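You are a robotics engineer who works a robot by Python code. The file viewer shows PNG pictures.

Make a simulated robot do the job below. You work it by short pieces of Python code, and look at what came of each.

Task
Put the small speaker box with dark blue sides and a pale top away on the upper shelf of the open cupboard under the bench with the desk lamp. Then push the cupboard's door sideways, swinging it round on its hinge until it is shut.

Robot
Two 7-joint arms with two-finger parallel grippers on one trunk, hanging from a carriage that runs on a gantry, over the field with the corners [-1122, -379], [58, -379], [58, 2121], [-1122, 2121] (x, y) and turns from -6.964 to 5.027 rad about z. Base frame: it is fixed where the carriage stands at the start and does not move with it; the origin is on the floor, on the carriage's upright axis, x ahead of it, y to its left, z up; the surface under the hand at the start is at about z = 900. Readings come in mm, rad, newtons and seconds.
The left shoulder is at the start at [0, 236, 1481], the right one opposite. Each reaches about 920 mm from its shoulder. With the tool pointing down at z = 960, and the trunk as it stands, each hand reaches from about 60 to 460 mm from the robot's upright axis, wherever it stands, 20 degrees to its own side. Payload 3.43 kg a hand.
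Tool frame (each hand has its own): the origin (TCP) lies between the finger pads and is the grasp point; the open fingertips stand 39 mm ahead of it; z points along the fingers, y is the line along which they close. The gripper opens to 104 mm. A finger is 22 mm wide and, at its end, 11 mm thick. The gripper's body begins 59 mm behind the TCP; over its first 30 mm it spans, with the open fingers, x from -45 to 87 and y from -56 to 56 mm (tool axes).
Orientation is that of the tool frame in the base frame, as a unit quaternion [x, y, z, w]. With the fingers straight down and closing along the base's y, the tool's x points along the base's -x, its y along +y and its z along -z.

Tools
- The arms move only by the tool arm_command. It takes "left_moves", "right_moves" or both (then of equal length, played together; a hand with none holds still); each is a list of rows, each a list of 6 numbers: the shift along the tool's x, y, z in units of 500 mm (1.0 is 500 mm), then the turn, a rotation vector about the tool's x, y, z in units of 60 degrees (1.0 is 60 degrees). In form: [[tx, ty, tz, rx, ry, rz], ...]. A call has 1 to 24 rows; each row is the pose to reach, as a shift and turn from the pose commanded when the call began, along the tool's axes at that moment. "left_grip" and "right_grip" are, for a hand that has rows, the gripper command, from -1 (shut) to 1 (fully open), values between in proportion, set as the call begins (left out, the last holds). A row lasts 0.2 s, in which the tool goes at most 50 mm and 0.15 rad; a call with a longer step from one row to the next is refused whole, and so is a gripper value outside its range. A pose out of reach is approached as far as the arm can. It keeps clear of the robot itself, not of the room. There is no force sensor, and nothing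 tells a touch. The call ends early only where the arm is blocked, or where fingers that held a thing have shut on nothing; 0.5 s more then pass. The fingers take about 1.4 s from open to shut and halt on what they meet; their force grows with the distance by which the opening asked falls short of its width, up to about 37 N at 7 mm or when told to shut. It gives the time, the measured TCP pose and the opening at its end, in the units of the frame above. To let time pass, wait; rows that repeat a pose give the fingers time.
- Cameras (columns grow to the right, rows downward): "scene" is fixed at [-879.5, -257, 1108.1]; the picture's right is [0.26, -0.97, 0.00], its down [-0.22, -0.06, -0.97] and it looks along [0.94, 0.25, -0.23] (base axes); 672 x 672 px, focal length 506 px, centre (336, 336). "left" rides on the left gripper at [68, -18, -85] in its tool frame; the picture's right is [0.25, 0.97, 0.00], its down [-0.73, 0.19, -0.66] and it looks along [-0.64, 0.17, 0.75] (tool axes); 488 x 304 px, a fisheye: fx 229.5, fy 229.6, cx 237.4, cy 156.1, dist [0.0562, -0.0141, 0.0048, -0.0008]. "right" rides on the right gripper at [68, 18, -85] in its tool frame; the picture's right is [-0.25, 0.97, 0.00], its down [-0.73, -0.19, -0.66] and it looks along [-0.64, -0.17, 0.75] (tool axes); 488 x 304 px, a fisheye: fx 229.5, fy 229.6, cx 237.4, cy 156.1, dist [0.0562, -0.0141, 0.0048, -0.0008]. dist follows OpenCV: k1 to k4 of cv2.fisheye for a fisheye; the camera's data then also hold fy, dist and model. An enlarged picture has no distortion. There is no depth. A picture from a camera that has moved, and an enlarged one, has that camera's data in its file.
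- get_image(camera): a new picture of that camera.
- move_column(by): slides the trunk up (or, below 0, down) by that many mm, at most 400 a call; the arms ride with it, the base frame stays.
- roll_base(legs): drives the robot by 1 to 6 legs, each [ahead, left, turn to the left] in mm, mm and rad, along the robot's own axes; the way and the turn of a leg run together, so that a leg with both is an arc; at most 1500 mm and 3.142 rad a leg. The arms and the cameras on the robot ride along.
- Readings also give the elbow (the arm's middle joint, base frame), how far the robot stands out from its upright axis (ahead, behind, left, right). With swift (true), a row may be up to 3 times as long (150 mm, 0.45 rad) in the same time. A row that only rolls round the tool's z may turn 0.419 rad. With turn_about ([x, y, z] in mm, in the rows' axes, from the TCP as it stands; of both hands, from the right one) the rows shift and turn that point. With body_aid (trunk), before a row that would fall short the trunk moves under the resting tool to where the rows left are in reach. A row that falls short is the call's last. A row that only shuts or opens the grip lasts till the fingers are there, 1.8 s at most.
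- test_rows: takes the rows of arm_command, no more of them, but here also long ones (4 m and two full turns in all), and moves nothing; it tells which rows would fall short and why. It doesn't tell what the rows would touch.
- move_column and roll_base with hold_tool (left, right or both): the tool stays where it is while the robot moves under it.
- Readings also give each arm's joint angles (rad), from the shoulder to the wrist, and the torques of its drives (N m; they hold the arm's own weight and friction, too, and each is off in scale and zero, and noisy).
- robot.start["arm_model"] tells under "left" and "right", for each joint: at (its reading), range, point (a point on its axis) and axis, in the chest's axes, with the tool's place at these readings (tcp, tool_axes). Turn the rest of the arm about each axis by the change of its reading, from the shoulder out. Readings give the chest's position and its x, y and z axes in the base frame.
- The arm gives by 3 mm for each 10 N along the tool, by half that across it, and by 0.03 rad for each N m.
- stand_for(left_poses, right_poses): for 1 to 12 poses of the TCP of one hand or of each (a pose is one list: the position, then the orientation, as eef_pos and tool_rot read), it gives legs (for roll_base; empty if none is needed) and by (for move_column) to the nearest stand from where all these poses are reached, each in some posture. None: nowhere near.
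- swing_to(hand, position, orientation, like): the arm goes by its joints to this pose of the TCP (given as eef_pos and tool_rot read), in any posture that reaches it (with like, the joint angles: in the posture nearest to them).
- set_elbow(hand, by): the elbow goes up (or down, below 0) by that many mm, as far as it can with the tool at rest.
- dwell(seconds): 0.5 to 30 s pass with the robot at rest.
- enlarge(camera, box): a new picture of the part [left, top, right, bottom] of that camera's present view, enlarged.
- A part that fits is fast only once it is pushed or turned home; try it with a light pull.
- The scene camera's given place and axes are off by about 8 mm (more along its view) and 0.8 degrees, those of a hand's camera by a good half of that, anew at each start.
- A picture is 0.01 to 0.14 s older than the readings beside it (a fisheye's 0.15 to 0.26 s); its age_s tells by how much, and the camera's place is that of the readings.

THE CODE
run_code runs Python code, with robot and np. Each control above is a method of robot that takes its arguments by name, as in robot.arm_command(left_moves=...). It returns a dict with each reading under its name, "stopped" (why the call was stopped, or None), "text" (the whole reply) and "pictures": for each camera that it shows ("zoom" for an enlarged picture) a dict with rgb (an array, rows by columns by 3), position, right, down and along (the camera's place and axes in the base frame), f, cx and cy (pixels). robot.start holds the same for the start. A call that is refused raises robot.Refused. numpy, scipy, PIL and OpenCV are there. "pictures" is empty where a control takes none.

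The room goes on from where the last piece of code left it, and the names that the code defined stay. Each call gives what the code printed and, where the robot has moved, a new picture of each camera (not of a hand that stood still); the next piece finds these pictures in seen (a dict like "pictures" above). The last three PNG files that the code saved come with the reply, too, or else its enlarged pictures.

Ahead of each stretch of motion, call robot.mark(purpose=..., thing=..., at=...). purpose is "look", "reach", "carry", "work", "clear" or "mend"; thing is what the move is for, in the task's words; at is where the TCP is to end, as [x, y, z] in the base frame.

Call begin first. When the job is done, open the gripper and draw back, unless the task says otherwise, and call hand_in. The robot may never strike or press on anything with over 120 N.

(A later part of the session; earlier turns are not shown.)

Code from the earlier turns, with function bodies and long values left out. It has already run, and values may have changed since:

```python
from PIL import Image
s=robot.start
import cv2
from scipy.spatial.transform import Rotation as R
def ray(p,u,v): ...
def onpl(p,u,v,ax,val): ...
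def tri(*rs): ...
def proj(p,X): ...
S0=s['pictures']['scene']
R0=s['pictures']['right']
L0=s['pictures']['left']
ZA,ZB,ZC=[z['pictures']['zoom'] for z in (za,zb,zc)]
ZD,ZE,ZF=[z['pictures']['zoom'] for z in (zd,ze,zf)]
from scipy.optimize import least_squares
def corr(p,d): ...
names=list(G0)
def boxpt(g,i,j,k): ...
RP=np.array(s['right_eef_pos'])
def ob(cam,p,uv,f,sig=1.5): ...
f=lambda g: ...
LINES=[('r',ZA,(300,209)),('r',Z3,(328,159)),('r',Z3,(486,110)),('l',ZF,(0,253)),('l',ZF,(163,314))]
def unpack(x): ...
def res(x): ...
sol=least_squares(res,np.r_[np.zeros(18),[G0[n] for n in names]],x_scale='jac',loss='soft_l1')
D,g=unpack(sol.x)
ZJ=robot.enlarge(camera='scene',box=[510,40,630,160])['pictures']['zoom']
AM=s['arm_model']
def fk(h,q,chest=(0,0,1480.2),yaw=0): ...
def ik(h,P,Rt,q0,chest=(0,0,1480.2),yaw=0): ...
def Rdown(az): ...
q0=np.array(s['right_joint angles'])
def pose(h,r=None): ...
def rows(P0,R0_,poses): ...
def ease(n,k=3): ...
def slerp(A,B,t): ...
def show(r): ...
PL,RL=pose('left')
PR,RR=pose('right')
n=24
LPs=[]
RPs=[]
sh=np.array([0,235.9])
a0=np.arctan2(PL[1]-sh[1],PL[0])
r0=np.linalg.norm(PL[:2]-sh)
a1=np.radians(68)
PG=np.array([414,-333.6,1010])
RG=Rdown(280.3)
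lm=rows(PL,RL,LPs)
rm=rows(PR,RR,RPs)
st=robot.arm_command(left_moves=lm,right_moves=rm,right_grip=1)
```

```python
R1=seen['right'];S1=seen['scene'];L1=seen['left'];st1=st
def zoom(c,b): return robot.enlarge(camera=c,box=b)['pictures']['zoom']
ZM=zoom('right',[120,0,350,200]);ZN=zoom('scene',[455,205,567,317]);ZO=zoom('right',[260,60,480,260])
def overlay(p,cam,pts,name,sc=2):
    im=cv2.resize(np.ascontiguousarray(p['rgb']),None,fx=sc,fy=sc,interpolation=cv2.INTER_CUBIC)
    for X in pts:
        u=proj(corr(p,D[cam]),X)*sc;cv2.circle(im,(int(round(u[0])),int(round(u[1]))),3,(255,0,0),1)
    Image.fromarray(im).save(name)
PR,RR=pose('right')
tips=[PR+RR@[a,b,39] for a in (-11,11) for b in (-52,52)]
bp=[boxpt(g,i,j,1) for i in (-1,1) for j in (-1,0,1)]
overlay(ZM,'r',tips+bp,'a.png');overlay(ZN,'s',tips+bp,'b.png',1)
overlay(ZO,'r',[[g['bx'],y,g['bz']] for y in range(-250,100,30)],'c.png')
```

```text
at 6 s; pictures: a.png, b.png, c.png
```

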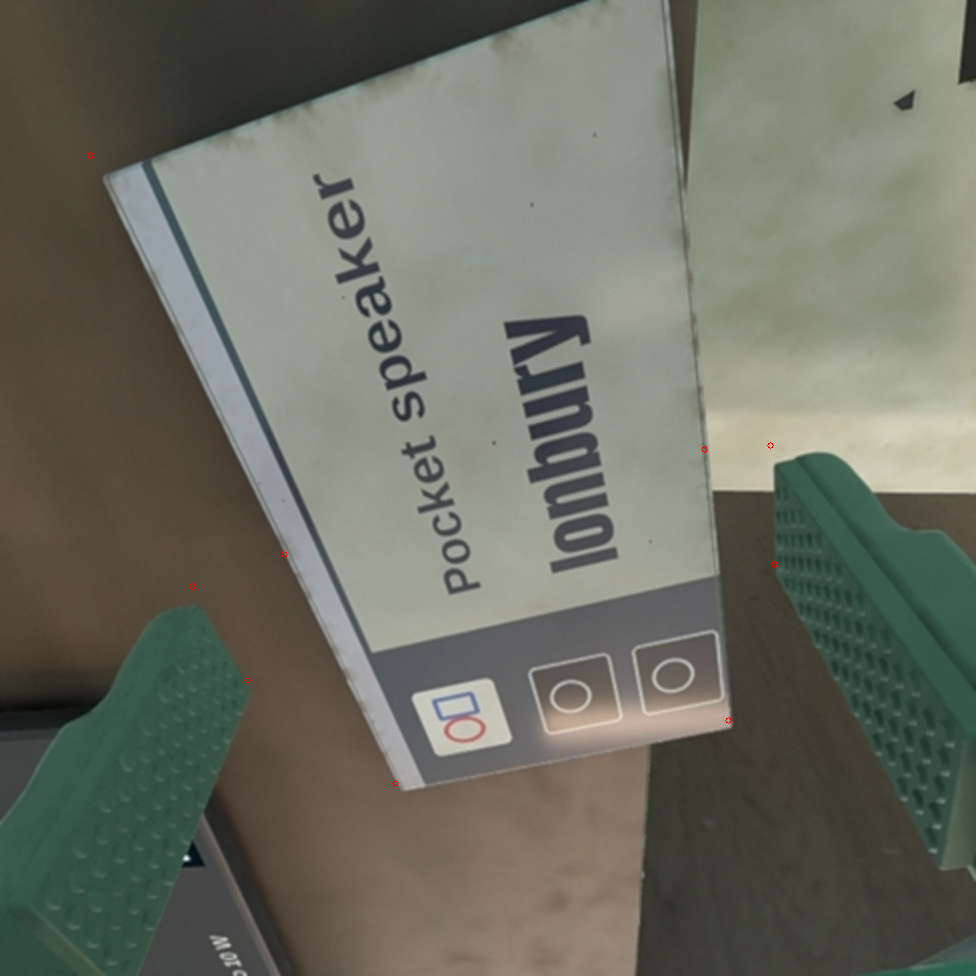

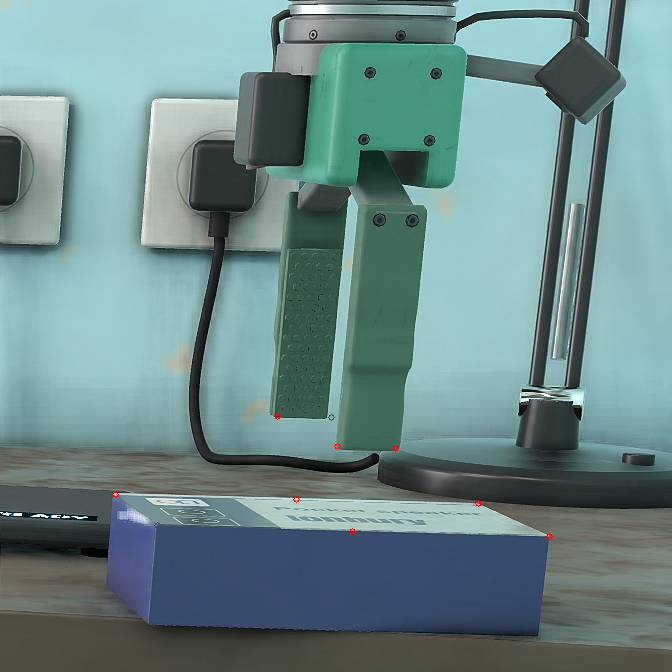

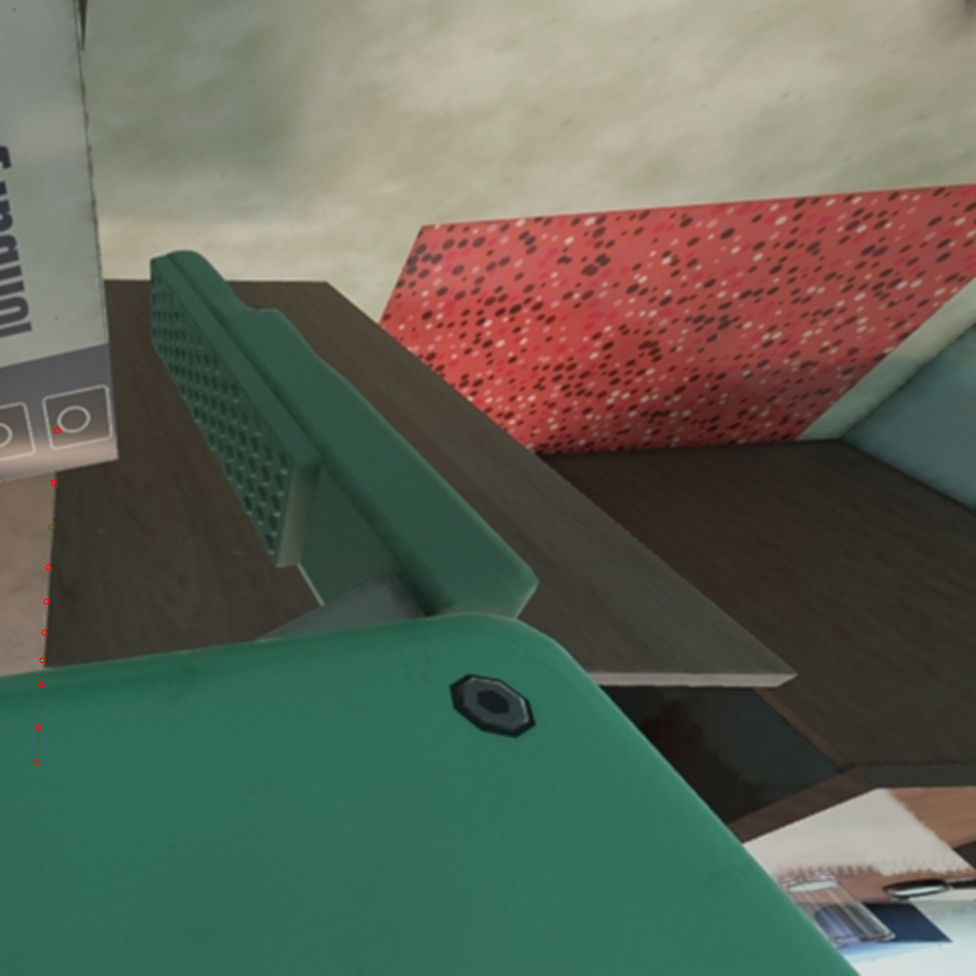

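```python
ob('r',ZM,(51.5,89),lambda g:boxpt(g,1,-1,1));ob('r',ZM,(201,395),lambda g:boxpt(g,1,1,1));ob('r',ZM,(366,364),lambda g:boxpt(g,-1,1,1))
P1,Q1=pose('right',st1)
for uv,ab in [((99,303),(10,-52)),((125,343),(-10,-52)),((387,231),(10,52)),((387.5,284),(-10,52))]:
    ob('r',ZM,uv,lambda g,ab=ab:P1+Q1@[ab[0],ab[1],39],3)
ob('s',ZN,(368,450),lambda g:P1+Q1@[0,62,39],2);ob('s',ZN,(302,418),lambda g:P1+Q1@[0,-52,39],2)
LINES+= [('r',ZM,(325,374)),('r',ZM,(318,485)),('r',ZM,(348,5))]
def fit():
    global sol,D,g
    x0=np.r_[D['s'],D['r'],D['l'],[g[n] for n in names]]
    sol=least_squares(res,x0,x_scale='jac',loss='soft_l1')
    D,g=unpack(sol.x);sd=np.sqrt(np.diag(np.linalg.inv(sol.jac.T@sol.jac)))
    print({n:(round(float(g[n]),3 if n=='oa' else 1),round(float(e),1)) for n,e in zip(names,sd[18:])})
    for c in D: print(c,D[c][:3],np.degrees(D[c][3:]))
    print(np.round(res(sol.x),1))
fit()
for uv in [(51.5,89),(201,395),(366,364),(335,0)]:
    print(Q1.T@(onpl(corr(ZM,D['r']),*uv,2,g['bz']+g['oh'])-P1))
print('door top inner corner',tri(ray(corr(ZB,D['s']),196,298),ray(corr(ZO,D['r']),398,337)))
```

```text
{'bx': (368.4, 0.8), 'bz': (900.6, 0.8), 'byr': (-596.4, 1.1), 'byl': (618.8, 2.9), 'bt': (28.4, 1.2), 'cx': (419.8, 3.6), 'yl': (-6.3, 1.7), 'yr': (-569.5, 1.8), 'sx': (431.9, 2.7), 'sz': (519.2, 2.4), 'fz': (167.2, 4.1), 'kx': (959.5, 6.2), 'tz': (852.0, 1.6), 'ox': (413.9, 0.5), 'oy': (-333.3, 0.4), 'oa': (0.18, 0.0), 'ol': (148.7, 0.7), 'ow': (94.1, 0.8), 'oh': (39.2, 0.7)}
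s [-5.01  1.97  7.07] [ 0.09 -0.05 -0.93]
r [ 2.01 -0.54 -3.85] [0.1  0.03 0.11]
l [ 0.93 -0.18 -2.  ] [0.08 0.15 0.23]
[-0.2 -0.1 -0.6  0.   0.1  0.  -0.2 -0.  -0.2  0.3  0.7  0.3  0.1 -0.1
 -0.   0.4  0.4  0.1 -0.   0.2 -1.1 -0.2 -0.1  0.  -0.2 -0.2 -0.3 -0.6
 -0.6  0.4  0.4  0.2  0.5  0.2 -0.5  0.1 -0.3 -0.5  0.7 -0.2 -0.1 -0.1
  0.1  0.2  0.2  0.   1.7  0.1 -0.3  1.  -0.6  0.1 -0.4 -0.2  0.3 -0.8
 -0.1 -0.6 -0.9  0.3 -0.1 -0.3 -0.3  0.3 -1.7 -0.4  0.1 -0.2  0.1  0.1
  0.4  0.3 -0.  -0.1 -0.  -0.6 -0.  -0.2  0.4 -0.4  0.2 -0.5 -0.3  0.
 -0.8  0.7 -0.5  0.6  2.1  0.4  0.7 -0.4 -2.8  0.4 -0.5  0.2  0.1  0.2
  0.   0.5 -0.8  0.3  0.7  0.1 -0.1 -1.4  0.6 -0.2 -1.1  0.2  0.1  0.3
  0.3 -0.1 -0.6  0.2  0.4  0.6  0.2]
[ 72.3  -46.42  72.39]
[-76.42 -45.4   72.31]
[-75.98  48.44  71.78]
[70.21 47.76 71.86]
door top inner corner (array([-196.8 ,   44.39,  867.79]), [0.3, 0.3])
at 6 s; pictures: none, as the robot has not moved
```

```python
def line(P,Rt,n,k=3,h='right'):
    P0,Q0=pose(h);P=np.array(P,float)
    return rows(P0,Q0,[(P0+(P-P0)*t,slerp(Q0,Rt,t)) for t in ease(n,k)])
CP,CR=PG.copy(),RG.copy()
P0,Q0=pose('right');print('measured-commanded',P0-CP,np.degrees(R.from_matrix(Q0@CR.T).as_rotvec()))
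T=np.array([413.7,-333.2,944.5])
ps=[(P0+(T-P0)*np.array([min(1,3*t),min(1,3*t),t]),slerp(Q0,RG,min(1,3*t))) for t in (0.15,0.38,0.6,0.8,0.93,1)]
robot.mark(purpose='reach',thing='small speaker box',at=T.tolist())
st=robot.arm_command(right_moves=rows(P0,Q0,ps));print(st['stopped'],st['right_eef_pos'],st['right_tool_rot'],st['right_joint torques'])
if st['stopped'] is None and abs(st['right_eef_pos'][2]-T[2])<3:
    st=robot.arm_command(right_moves=[[0]*6],right_grip=-1)
show(st)
```

```text
measured-commanded [ 1.  -1.1  1.9] [ 0.03 -0.32 -0.32]
None [413.5, -333.6, 943.5] [0.769, -0.639, -0.001, 0.001] [-1.49, 9.61, 13.16, 8.08, 0.11, 0.05, -0.4]
stopped None
time_s 8.4
left_eef_pos [185.6, 697.3, 1132.6]
left_tool_rot [0.765, -0.644, -0.001, 0.002]
left_finger_gap 104.0
left_joint angles [1.185, 0.171, 0.403, 1.473, 1.874, 2.826, 2.433]
left_joint torques [1.78, 15.29, 11.18, 11.69, 0.17, 0.1, -0.09]
left_elbow [57.2, 372.4, 1205.5]
right_eef_pos [413.5, -333.4, 943.2]
right_tool_rot [0.769, -0.639, 0.0, 0.001]
right_finger_gap 93.2
right_joint angles [0.23, -0.339, 0.773, 1.126, 2.529, 1.899, 0.546]
right_joint torques [-1.31, 9.21, 13.45, 8.35, -0.17, 0.21, -0.34]
right_elbow [45.3, -246.9, 1199.5]
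right joints allow a turn about the tool's z of [2.443, -3.665]
trunk travel left (down, up) [-494.0, 146.0]
robot x, y, heading [2.7, 2.6, 0.001]
stands out [477.0, 132.0, 761.0, 430.0]
chest position [-1.0, -0.3, 1483.1]
chest axes [[1.0, 0.0, 0.0], [0.0, 1.0, 0.0], [0.0, 0.0, 1.0]]
at 8 s; pictures: scene, right
```

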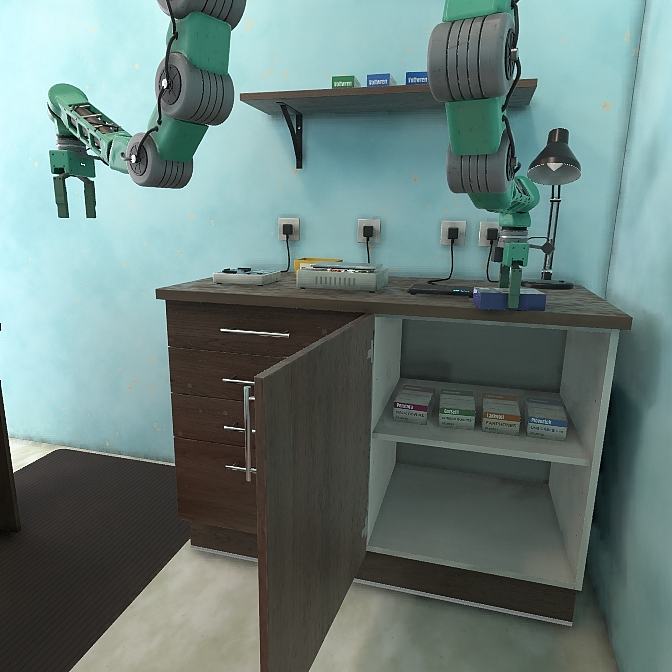

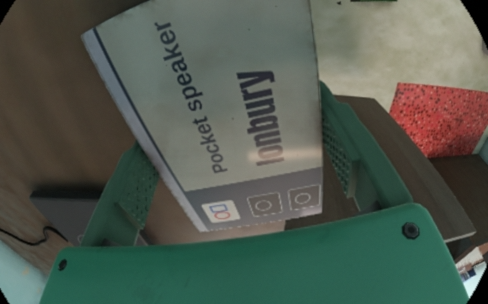

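```python
st2=st;R2=seen['right']
ZP=zoom('scene',[455,225,567,337])
P0,Q0=pose('right');T=np.array([268,-166,992.]);RS=Rdown(270)
def bez(pts,t):
    pts=[np.array(p,float) for p in pts]
    while len(pts)>1: pts=[a+(b-a)*t for a,b in zip(pts,pts[1:])]
    return pts[0]
ps=[(bez([P0,P0+[0,0,50],[330,-290,995],T],t),slerp(Q0,RS,t*t*(3-2*t))) for t in ease(12,3)]
rm=rows(P0,Q0,ps);tx=robot.test_rows(right_moves=rm)['text'];print(tx)
if 'every row' in tx:
    robot.mark(purpose='carry',thing='small speaker box',at=[480,-166,562])
    st=robot.arm_command(right_moves=rm);show(st)
```

```text
every row is in reach
stopped None
time_s 11.3
left_eef_pos [185.5, 697.3, 1132.6]
left_tool_rot [0.765, -0.644, -0.001, 0.002]
left_finger_gap 104.0
left_joint angles [1.185, 0.171, 0.403, 1.473, 1.874, 2.826, 2.433]
left_joint torques [2.04, 15.32, 11.14, 11.56, 0.19, 0.12, -0.11]
left_elbow [57.2, 372.4, 1205.5]
right_eef_pos [265.1, -166.5, 992.7]
right_tool_rot [0.707, -0.707, 0.001, 0.0]
right_finger_gap 93.2
right_joint angles [-0.257, -0.895, 0.799, 1.74, 2.471, 2.016, 1.157]
right_joint torques [-0.71, 2.13, 10.91, 8.85, 0.14, 0.23, -0.49]
right_elbow [-99.5, -262.1, 1215.6]
right joints allow a turn about the tool's z of [1.92, -4.189]
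trunk travel left (down, up) [-494.0, 146.0]
robot x, y, heading [2.7, 2.6, 0.001]
stands out [326.0, 206.0, 761.0, 337.0]
chest position [-1.0, -0.3, 1483.1]
chest axes [[1.0, 0.0, 0.0], [0.0, 1.0, 0.0], [0.0, 0.0, 1.0]]
at 11 s; pictures: scene, right, 027_zoom.png
```

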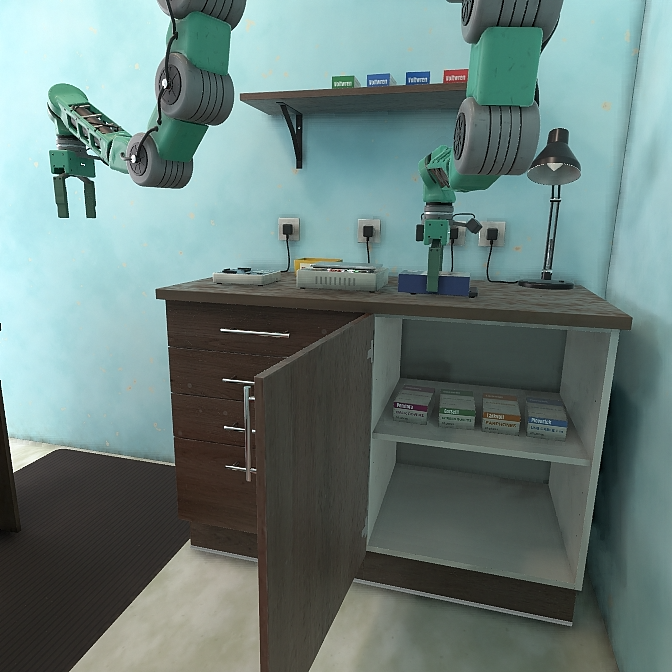

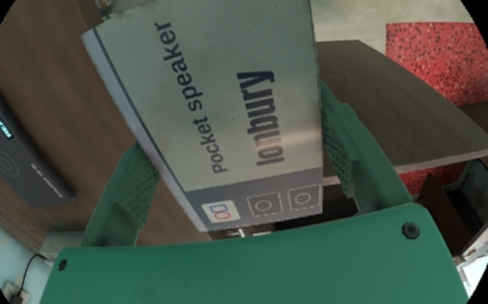

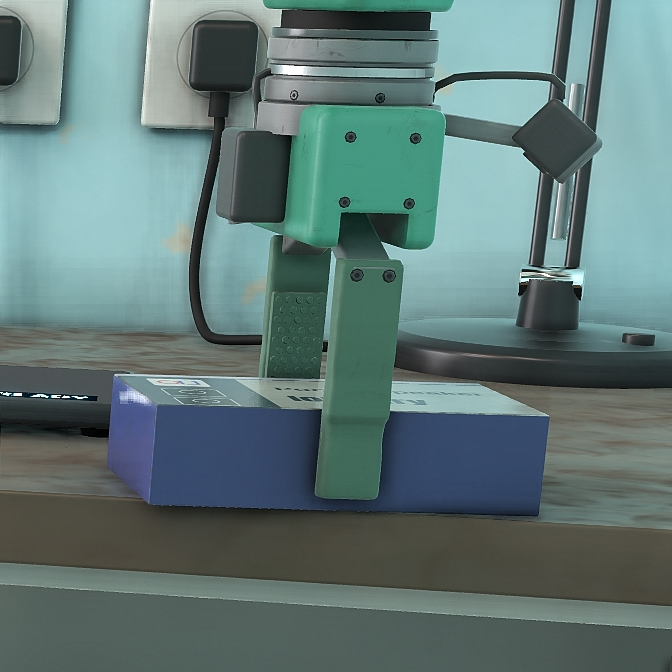

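```python
st3=st
ZQ=zoom('scene',[385,125,497,237])
for dz in (214.5,240,260,280): print(dz,proj(corr(ZQ,D['s']),pose('right')[0]+[0,0,dz]))
robot.mark(purpose='carry',thing='small speaker box',at=[480,-166,562])
st=robot.move_column(by=-400);show(st)
```

```text
214.5 [338.19 269.1 ]
240 [342.77 192.73]
260 [346.39 132.26]
280 [350.04  71.26]
stopped None
time_s 18.2
left_eef_pos [187.2, 696.9, 733.4]
left_tool_rot [0.765, -0.644, -0.001, 0.002]
left_finger_gap 104.0
left_joint angles [1.185, 0.168, 0.405, 1.471, 1.895, 2.803, 2.454]
left_joint torques [1.76, 15.25, 11.13, 11.19, 0.1, 0.14, -0.16]
left_elbow [56.6, 373.5, 809.5]
right_eef_pos [266.1, -165.3, 592.9]
right_tool_rot [0.707, -0.707, 0.001, 0.0]
right_finger_gap 93.2
right_joint angles [-0.258, -0.873, 0.764, 1.754, 2.47, 2.018, 1.157]
right_joint torques [-0.84, 2.08, 10.43, 9.22, -0.03, 0.26, -0.49]
right_elbow [-100.9, -260.7, 816.9]
trunk travel left (down, up) [-94.0, 546.0]
robot x, y, heading [2.7, 2.6, 0.001]
stands out [326.0, 204.0, 761.0, 337.0]
chest position [0.7, 0.3, 1084.2]
chest axes [[1.0, 0.0, 0.0], [0.0, 1.0, 0.0], [0.0, 0.0, 1.0]]
at 18 s; pictures: scene, right, left, 031_zoom.png
```

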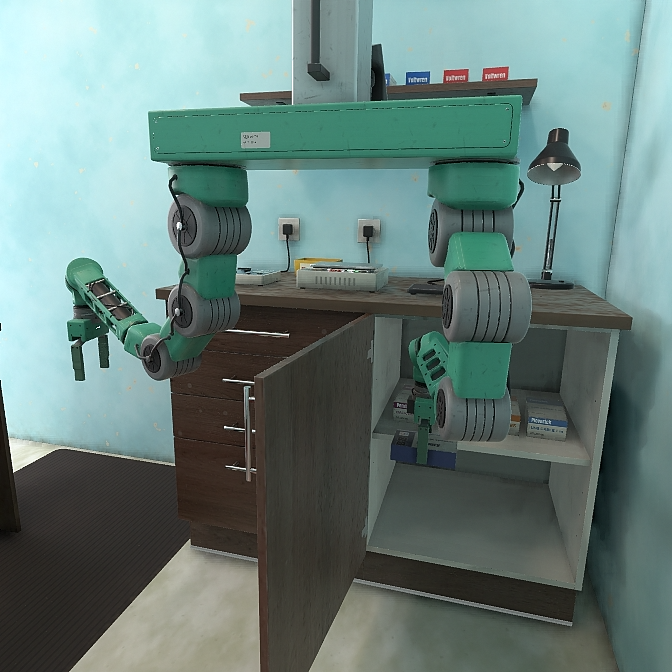

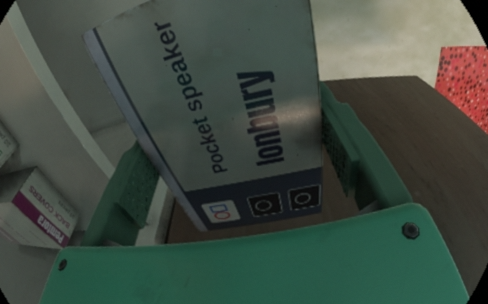

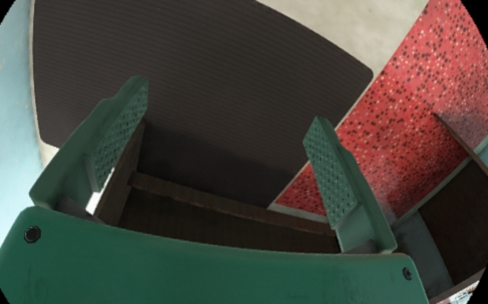

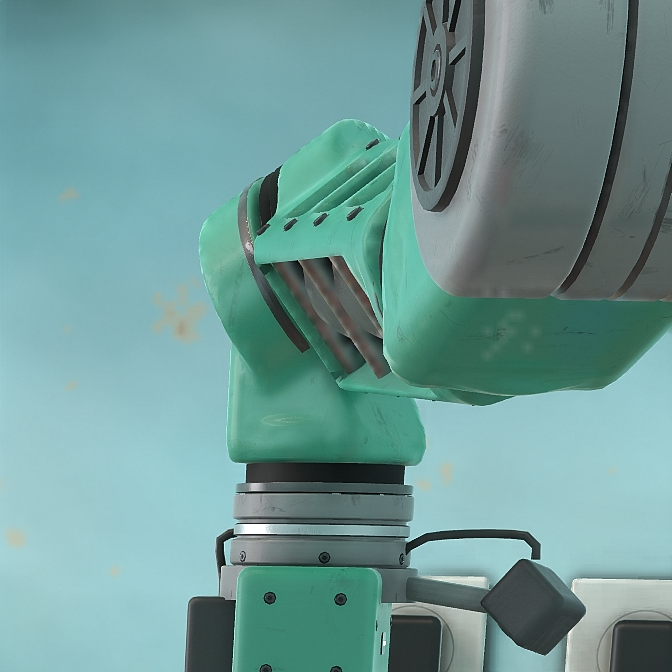

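```python
st4=st;R4=seen['right'];S4=seen['scene'];L4=seen['left']
ZR=zoom('right',[0,115,130,255])
def bright(p,gam=0.6):
    q=dict(p);q['rgb']=(255*(p['rgb']/255.)**gam).astype(np.uint8);return q
cs=[onpl(corr(ZD,D['s']),*uv,2,g['sz']) for uv in [(80,370),(284,398),(358,407),(574,428)]]
ct=[onpl(corr(ZD,D['s']),*uv,0,c[0]) for uv,c in zip([(85,256),(291,280),(365,290),(583,310)],cs)]
print(cs,ct)
edge=[[g['sx'],y,g['sz']] for y in range(-400,0,25)]
overlay(bright(ZR),'r',cs+ct+edge,'a.png');overlay(bright(R4),'r',cs+ct+edge+[[g['cx'],g['yl'],z] for z in range(300,650,25)],'b.png',3)
ZS=zoom('scene',[365,310,535,480]);overlay(bright(ZS,0.8),'s',[pose('right')[0]+[0,0,264]],'c.png',1)
```

```text
[array([536.33, -48.96, 519.2 ]), array([ 531.54, -148.05,  519.2 ]), array([ 531.25, -182.93,  519.2 ]), array([ 536.73, -282.28,  519.2 ])] [array([536.33, -48.96, 578.12]), array([ 531.54, -148.01,  579.1 ]), array([ 531.25, -182.6 ,  578.24]), array([ 536.73, -281.92,  578.01])]
at 18 s; pictures: a.png, b.png, c.png
```

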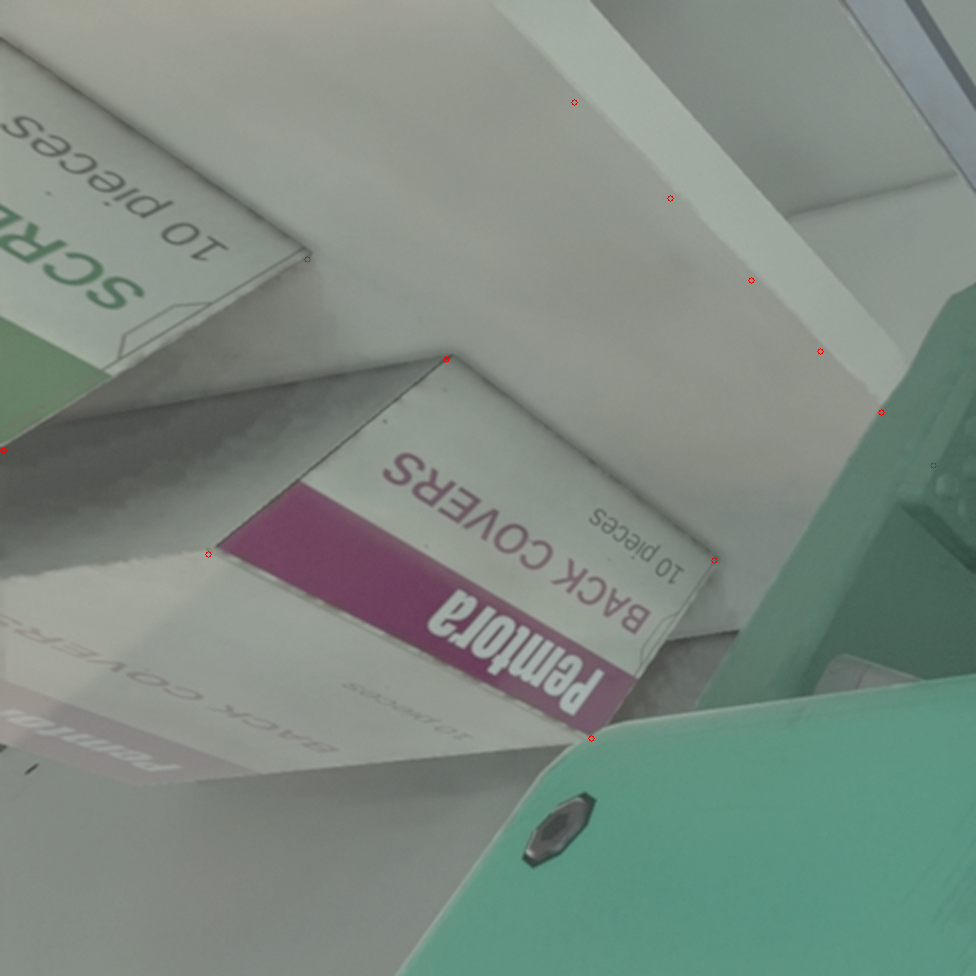

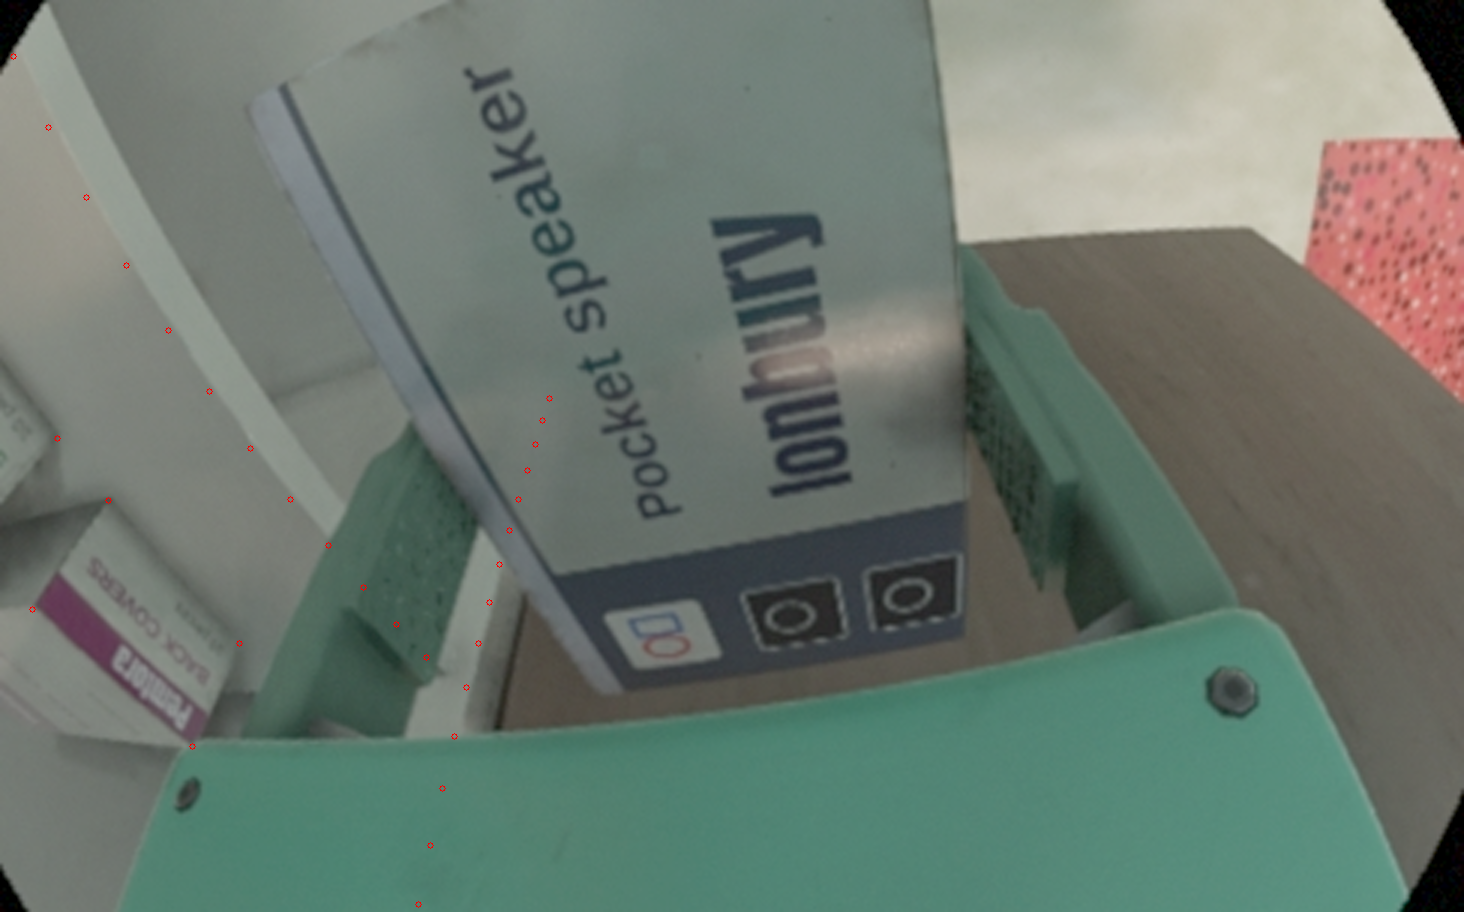

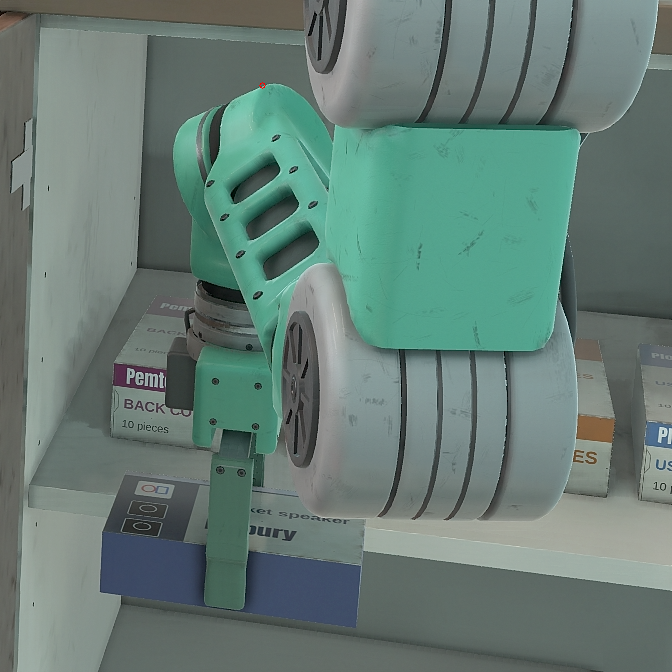

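```python
for k,v in dict(ax=536,ay=-49,px=531,py=-148,qx=531,qy=-183,ph=59).items(): names.append(k);g[k]=v
for a,b,f in [((80,370),(358,279),lambda g:[g['ax'],g['ay'],g['sz']]),((284,398),(226,177),lambda g:[g['px'],g['py'],g['sz']]),((358,407),(156,126.5),lambda g:[g['qx'],g['qy'],g['sz']]),((291,280),(107,274.5),lambda g:[g['px'],g['py'],g['sz']+g['ph']])]:
    ob('s',ZD,a,f,2);ob('r',ZR,b,f,1.5)
fit()
print('shelf edge',[onpl(corr(ZR,D['r']),*uv,2,g['sz']) for uv in [(247,2),(441,203)]])
print('rail',onpl(corr(ZS,D['s']),262,44,0,g['cx']))
P0,Q0=pose('right');yg=(g['py']+g['qy'])/2;hb=943.2-g['bz'];zin=g['sz']+hb+10
T=np.array([455,yg,zin]);print(T,zin+264)
ps=[]
for t in ease(10,3):
    u=min(1,t/0.4);u=u*(2-u)
    ps.append((P0+(T-P0)*np.array([t,t,u]),slerp(Q0,RS,u)))
rm=rows(P0,Q0,ps);print(robot.test_rows(right_moves=rm)['text'])
```

```text
{'bx': (368.4, 0.7), 'bz': (900.5, 0.7), 'byr': (-596.8, 0.9), 'byl': (619.4, 2.5), 'bt': (28.5, 1.2), 'cx': (419.3, 3.1), 'yl': (-6.4, 1.5), 'yr': (-570.0, 1.5), 'sx': (431.6, 2.3), 'sz': (518.5, 1.7), 'fz': (166.1, 3.1), 'kx': (958.5, 5.5), 'tz': (851.8, 1.5), 'ox': (413.9, 0.5), 'oy': (-333.3, 0.4), 'oa': (0.181, 0.0), 'ol': (148.9, 0.6), 'ow': (94.3, 0.7), 'oh': (39.2, 0.7), 'ax': (536.4, 3.0), 'ay': (-48.8, 1.5), 'px': (530.4, 2.9), 'py': (-148.2, 0.9), 'qx': (530.4, 3.0), 'qy': (-183.4, 0.9), 'ph': (60.2, 0.8)}
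s [-5.83  0.78  5.96] [ 0.02 -0.02 -0.92]
r [ 2.15 -0.36 -4.04] [0.11 0.01 0.06]
l [ 0.94 -0.16 -2.02] [0.07 0.15 0.23]
[-0.  -0.2 -0.5 -0.1  0.   0.1 -0.4  0.1 -0.2  0.3  0.7  0.3  0.1 -0.1
 -0.1  0.4  0.3  0.   0.1  0.3 -1.2 -0.3 -0.1  0.1 -0.2 -0.1 -0.3 -0.6
 -0.7  0.4  0.4  0.2  0.5  0.3 -0.5  0.  -0.3 -0.4  0.7 -0.3 -0.1 -0.2
  0.1  0.2  0.2 -0.   1.7  0.2 -0.4  0.9 -0.5  0.1 -0.4 -0.1  0.4 -0.7
 -0.  -0.6 -0.9  0.3 -0.  -0.4 -0.3  0.3 -1.5 -0.4 -0.  -0.3  0.1  0.1
  0.3  0.3 -0.  -0.1  0.1 -0.6 -0.  -0.3  0.4 -0.5  0.2 -0.6 -0.3 -0.1
 -0.9  0.6 -0.6  0.5  2.   0.3  0.6 -0.6 -0.1 -0.2  0.  -0.2 -0.   0.3
 -0.   0.2  0.3  0.2  0.   0.3  0.1  0.1 -0.   0.  -2.9  0.4 -0.6  0.2
  0.1  0.2 -0.   0.5 -1.   0.1  0.6  0.  -0.  -1.3  0.6 -0.1 -1.2  0.3
  0.   0.1  0.3 -0.  -0.6  0.2  0.4  0.6  0.1]
shelf edge [array([ 430.18, -220.38,  518.52]), array([ 431.07, -101.14,  518.52])]
rail [ 419.33 -152.44  850.75]
[ 455.   -165.76  571.26] 835.2582003145488
every row is in reach
at 18 s; pictures: scene
```

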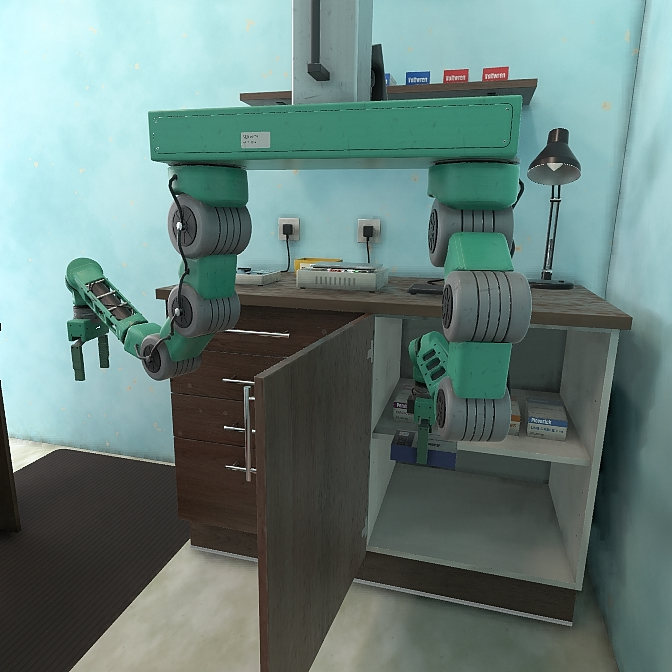

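```python
robot.mark(purpose='carry',thing='small speaker box',at=[481,-166,561])
st=robot.arm_command(right_moves=rm);show(st);st5=st
ZT=zoom('right',[20,40,230,260])
P0,Q0=pose('right')
pts=[[g['px'],g['py'],g['sz']+k*g['ph']] for k in (0,1)]+[[g['qx'],g['qy'],g['sz']+k*g['ph']] for k in (0,1)]+[[g['ax'],g['ay'],g['sz']+g['ph']]]
overlay(bright(ZT),'r',pts,'a.png')
ZU=zoom('scene',[385,345,497,457]);overlay(bright(ZU,0.8),'s',pts,'b.png',1)
```

```text
stopped None
time_s 20.7
left_eef_pos [187.1, 696.8, 732.9]
left_tool_rot [0.765, -0.644, -0.001, 0.002]
left_finger_gap 104.0
left_joint angles [1.185, 0.168, 0.405, 1.471, 1.89, 2.808, 2.45]
left_joint torques [1.71, 15.24, 11.21, 11.36, 0.16, 0.09, -0.08]
left_elbow [53.7, 372.7, 809.9]
right_eef_pos [453.2, -166.6, 569.9]
right_tool_rot [0.707, -0.707, -0.001, 0.0]
right_finger_gap 93.2
right_joint angles [-0.152, -0.175, 0.668, 1.134, 2.482, 1.997, 1.061]
right_joint torques [-0.74, 12.85, 14.71, 8.97, 0.13, 0.06, -0.46]
right_elbow [81.7, -224.3, 798.8]
right joints allow a turn about the tool's z of [1.92, -4.189]
trunk travel left (down, up) [-94.0, 546.0]
robot x, y, heading [2.7, 2.6, 0.001]
stands out [514.0, 106.0, 761.0, 317.0]
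chest position [-0.1, -0.5, 1083.9]
chest axes [[1.0, 0.0, -0.0001], [0.0, 1.0, 0.0], [0.0001, 0.0, 1.0]]
at 21 s; pictures: scene, right, a.png, b.png
```

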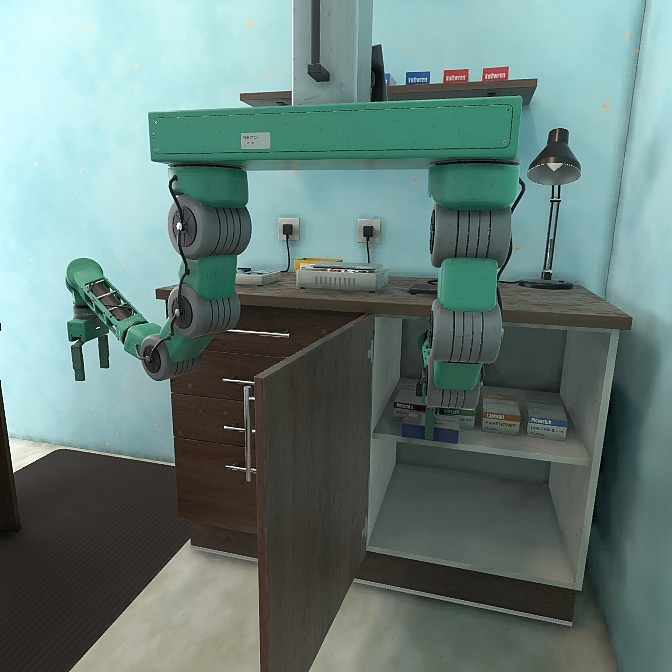

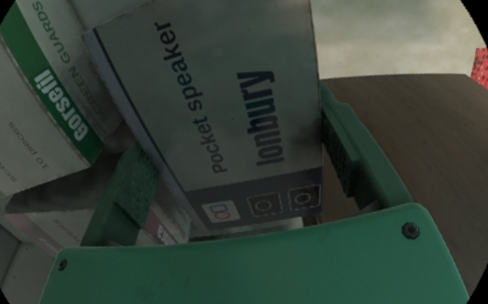

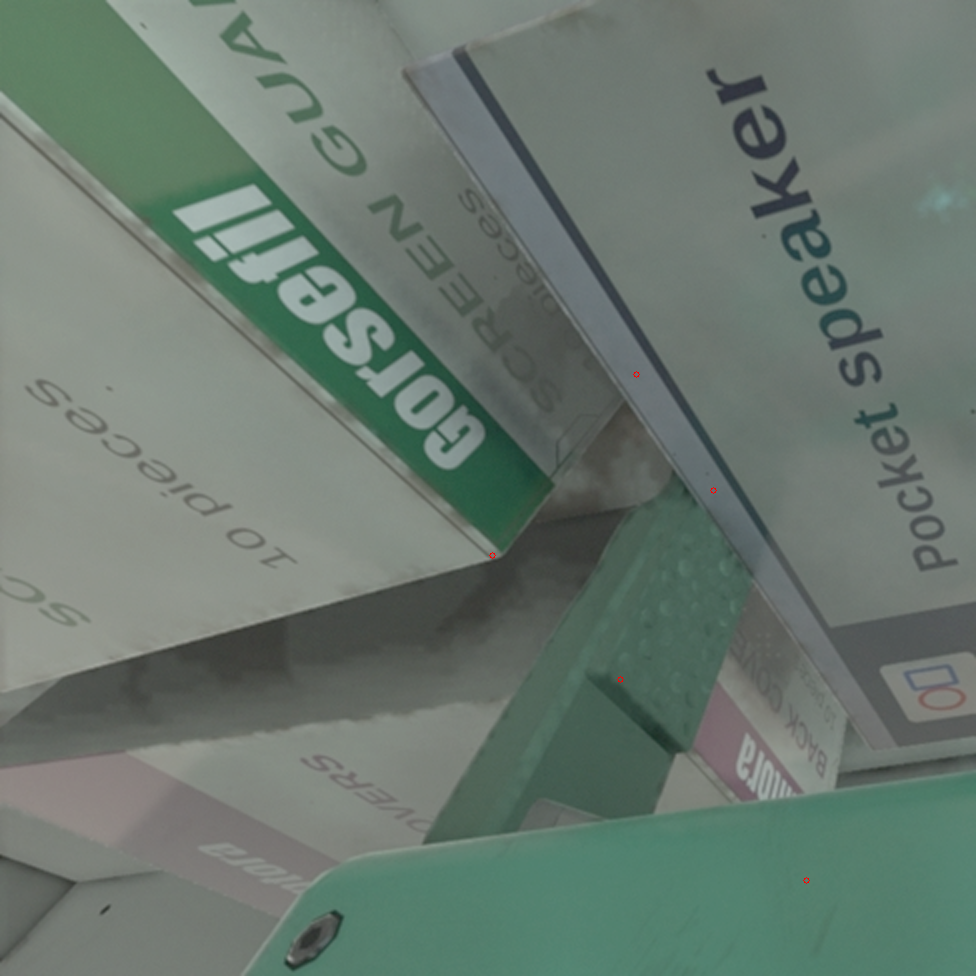

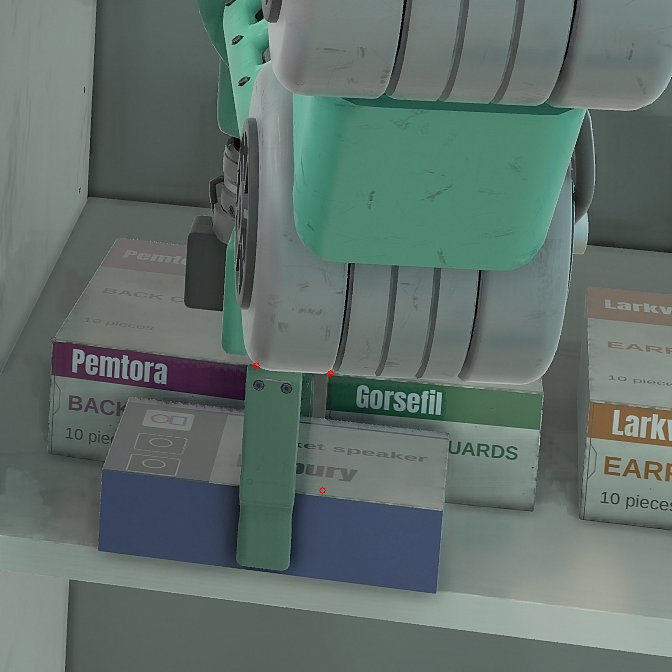

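```python
print('Gorsefil corner',onpl(corr(ZT,D['r']),250,278,2,g['sz']+g['ph']))
P0,Q0=pose('right');T=np.array([479.5,-166.0,560.5])
ps=[(P0+(T-P0)*np.array([a,a,b]),Q0) for a,b in [(0.25,0.05),(0.6,0.2),(0.88,0.42),(1,0.72),(1,1)]]
robot.mark(purpose='carry',thing='small speaker box',at=T.tolist())
st=robot.arm_command(right_moves=rows(P0,Q0,ps));st6=st
def showr(r):
    for k,v in r.items():
        if k not in('pictures','text') and not k.startswith('left'): print(k,v)
showr(st)
ZV=zoom('scene',[385,365,497,477]);ZW=zoom('right',[20,40,230,260])
```

```text
Gorsefil corner [ 529.41 -182.76  578.69]
stopped None
time_s 22.1
right_eef_pos [480.6, -164.3, 564.0]
right_tool_rot [-0.707, 0.707, 0.001, 0.0]
right_finger_gap 93.2
right_joint angles [-0.147, -0.054, 0.614, 1.035, 2.506, 1.95, 1.082]
right_joint torques [-0.81, 13.75, 13.65, 7.82, 0.02, -0.47, -0.45]
right_elbow [108.1, -219.4, 806.9]
right joints allow a turn about the tool's z of [1.92, -4.189]
trunk travel left (down, up) [-94.0, 546.0]
robot x, y, heading [2.7, 2.6, 0.001]
stands out [541.0, 94.0, 761.0, 317.0]
chest position [-0.5, -0.7, 1084.1]
chest axes [[1.0, -0.0001, -0.0004], [0.0001, 1.0, -0.0002], [0.0004, 0.0002, 1.0]]
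at 22 s; pictures: scene, right, 043_zoom.png, 044_zoom.png
```

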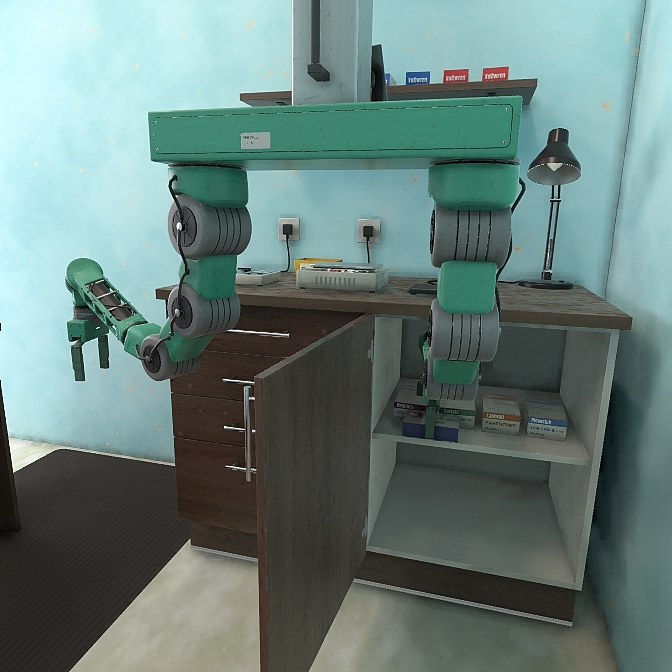

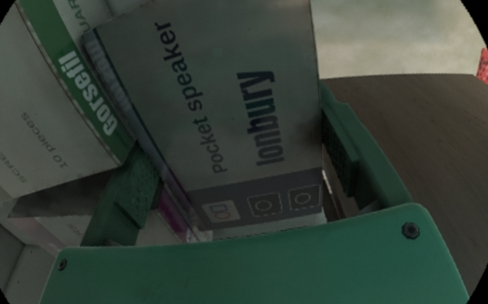

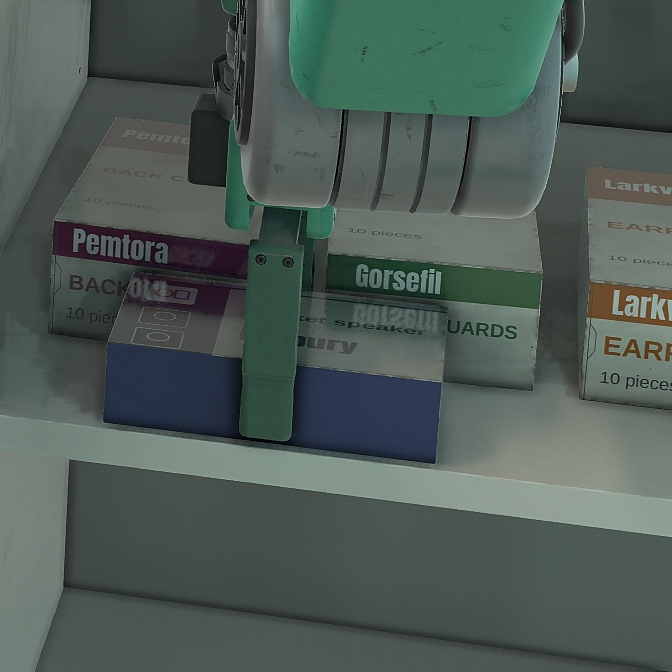

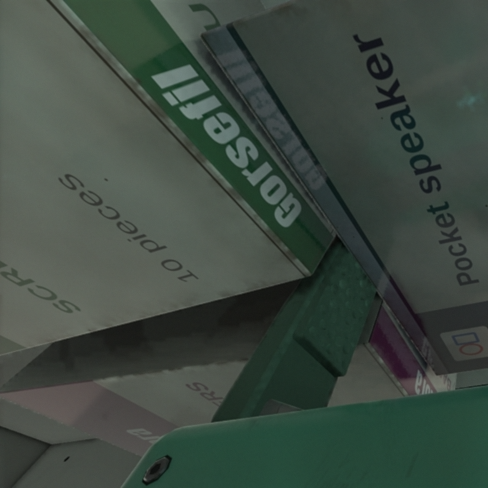

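```python
print('desk corner',tri(ray(corr(L1,D['l']),394,82),ray(corr(L4,D['l']),433,116)),onpl(corr(L1,D['l']),394,82,2,0))
print('other bench top edge',[onpl(corr(L1,D['l']),*uv,2,900) for uv in [(108,175),(330,232)]])
H=np.array([400.,9.])
def Rtool(az,pit,roll=0):
    # az: heading of the fingers, pit: degrees below horizontal
    return R.from_euler('z',az,degrees=True).as_matrix()@R.from_euler('y',-(90-pit),degrees=True).as_matrix()@RS@R.from_euler('z',roll,degrees=True).as_matrix()
def dn(phi):
    p=np.radians(phi);return np.array([-np.sin(p),-np.cos(p),0]),np.array([-np.cos(p),np.sin(p),0])
def sdbox(X,lo,hi):
    c=(np.array(lo)+hi)/2;h=(np.array(hi)-lo)/2;q=np.abs(X-c)-h
    return np.linalg.norm(np.maximum(q,0),axis=1)+np.minimum(q.max(1),0)
def env(X,phi):
    d,n_=dn(phi);Y=X-np.r_[H,0];Y=np.c_[Y@d,Y@n_,Y[:,2]]
    return np.min([sdbox(Y,[0,-18,150],[598,0,868]),sdbox(Y,[545,0,660],[570,40,850]),sdbox(X,[368,-597,870],[1000,620,901]),sdbox(X,[365,10,0],[1000,610,870])],0)
HB=np.array([[x,y,z] for x in (-45,0,30) for y in (-62,-30,0,30,62) for z in (-59,-85,-115)],float)
def clear(q,ch,phi):
    P,Q,J=fk('right',q,ch)
    a=env(HB@Q.T+P,phi).min();c=env((Q@[70,18,-87]+P)[None],phi)[0]-25
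    f=env(np.array([J[4]+(J[5]-J[4])*t for t in np.linspace(-0.2,1,8)]),phi).min()-60
    e=env(J[2:4],phi).min()-80
    return np.array([a,c,f,e])
def pushpose(phi,r,z,az0,az1,p0,p1,off=0):
    t=np.clip(1-phi/95.2,0,1);Q=Rtool(az0+(az1-az0)*t,p0+(p1-p0)*t);d,n_=dn(phi)
    tips=np.array([[a,b,39] for a in (-11,11) for b in (-11,11)])@Q.T
    P=np.r_[H,z]+r*d-Q@[0,0,39]
    m=((P+tips-np.r_[H,0])@n_).min()
    return P+(off-m)*n_,Q
qn=np.array(st['right_joint angles'])
for ch,par in [((-300,230,1314),(340,800,-70,-20,40,25)),((-270,200,1314),(340,810,-70,-15,42,25))]:
    print(ch,par);q=np.array([-0.7,-0.6,0.7,1.4,3.0,2.0,0.5]);q=qn.copy()
    Pa,Qa=np.array([200,-150,740.])+np.array(ch)-[0,0,1084],Rtool(-50,42)
    Pb,Qb=pushpose(95.2,*par)
    Pn,Qn=pose('right');Pn=Pn+np.array(ch)-[0,0,1084]
    for t in np.linspace(0,1,8): q,e=ik('right',Pn+(Pa-Pn)*t,slerp(Qn,Qa,t),q,ch)
    print('A',q,round(e,1))
    for t in np.linspace(0,1,8): q,e=ik('right',Pa+(Pb-Pa)*t,slerp(Qa,Qb,t),q,ch)
    for phi in np.linspace(95.2,0,11):
        P,Q=pushpose(phi,*par);q,e=ik('right',P,Q,q,ch);print(round(phi),P.round(),q,round(e,1),clear(q,ch,phi).round())
```

```text
desk corner (array([-876.26,  621.41,   10.67]), [1.0, 1.0]) [-885.94  622.38    0.  ]
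other bench top edge [array([ 335.47, 1047.11,  900.  ]), array([-269.73, 1042.  ,  900.  ])]
(-300, 230, 1314) (340, 800, -70, -20, 40, 25)
A [-1.13 -1.15  0.93  1.98  1.15  2.7   2.15] 0.0
95 [ 52.  79. 825.] [-0.68 -0.39  0.58  1.35  1.49  2.26  2.57] 0.0 [ 52.  54.  44. 102.]
86 [ 47.  21. 824.] [-0.58 -0.55  0.56  1.51  1.58  2.02  2.59] 0.0 [ 55.  63.  72. 124.]
76 [ 52. -36. 823.] [-0.42 -0.65  0.52  1.62  1.68  1.73  2.61] 0.0 [ 57.  72. 117. 184.]
67 [ 66. -92. 823.] [-0.21 -0.69  0.5   1.66  1.8   1.4   2.59] 0.0 [ 60.  80. 165. 266.]
57 [  90. -145.  822.] [ 0.01 -0.67  0.48  1.65  1.94  1.09  2.51] 0.0 [ 63.  87. 168. 350.]
48 [ 121. -192.  821.] [ 0.2  -0.6   0.49  1.57  2.13  0.83  2.36] 0.0 [ 66.  94. 170. 426.]
38 [ 160. -233.  820.] [ 0.33 -0.48  0.5   1.44  2.35  0.64  2.16] 0.0 [ 67. 101. 172. 483.]
29 [ 204. -267.  819.] [ 0.41 -0.32  0.5   1.27  2.6   0.5   1.92] 0.0 [ 66. 107. 173. 529.]
19 [ 252. -293.  818.] [ 0.46 -0.21  0.67  0.92  2.86  0.35  1.69] 0.0 [ 64. 113. 172. 528.]
10 [ 305. -310.  817.] [0.46 0.01 1.07 0.03 2.86 0.   1.84] 8.0 [ 60. 118. 169. 483.]
0 [ 359. -319.  816.] [ 0.48  0.39  0.65  0.03  2.   -0.15  2.73] 0.0 [ 20.  94. 132. 439.]
(-270, 200, 1314) (340, 810, -70, -15, 42, 25)
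A [-1.13 -1.15  0.93  1.98  1.15  2.7   2.15] 0.0
95 [ 53.  78. 836.] [-0.78 -0.43  0.62  1.38  1.43  2.42  2.51] 0.0 [ 55.  53.  51. 104.]
86 [ 47.  21. 835.] [-0.69 -0.6   0.59  1.56  1.53  2.17  2.56] 0.0 [ 59.  61.  60. 112.]
76 [ 52. -37. 834.] [-0.55 -0.72  0.54  1.69  1.65  1.87  2.59] 0.0 [ 62.  69. 105. 160.]
67 [ 66. -93. 833.] [-0.33 -0.79  0.5   1.76  1.78  1.51  2.59] 0.0 [ 66.  77. 157. 246.]
57 [  89. -145.  832.] [-0.09 -0.79  0.48  1.77  1.93  1.16  2.51] 0.0 [ 68.  84. 170. 333.]
48 [ 120. -193.  832.] [ 0.14 -0.73  0.49  1.7   2.14  0.85  2.34] 0.0 [ 70.  90. 172. 416.]
38 [ 159. -235.  831.] [ 0.31 -0.62  0.51  1.58  2.41  0.65  2.08] 0.0 [ 73.  96. 174. 479.]
29 [ 203. -269.  830.] [ 0.41 -0.47  0.52  1.43  2.72  0.52  1.77] 0.0 [ 73. 103. 175. 526.]
19 [ 252. -295.  829.] [ 0.46 -0.56  1.63  0.03  2.86  0.03  1.83] 3.3 [ 71. 109. 176. 526.]
10 [ 304. -313.  828.] [ 0.49 -0.24  1.32  0.03  1.72 -0.13  3.  ] 9.1 [ 70. 115. 177. 492.]
0 [ 359. -322.  826.] [ 0.49  0.1   0.98  0.03  1.73 -0.24  3.  ] 4.9 [ 25.  89. 138. 446.]
at 22 s; pictures: none, as the robot has not moved
```

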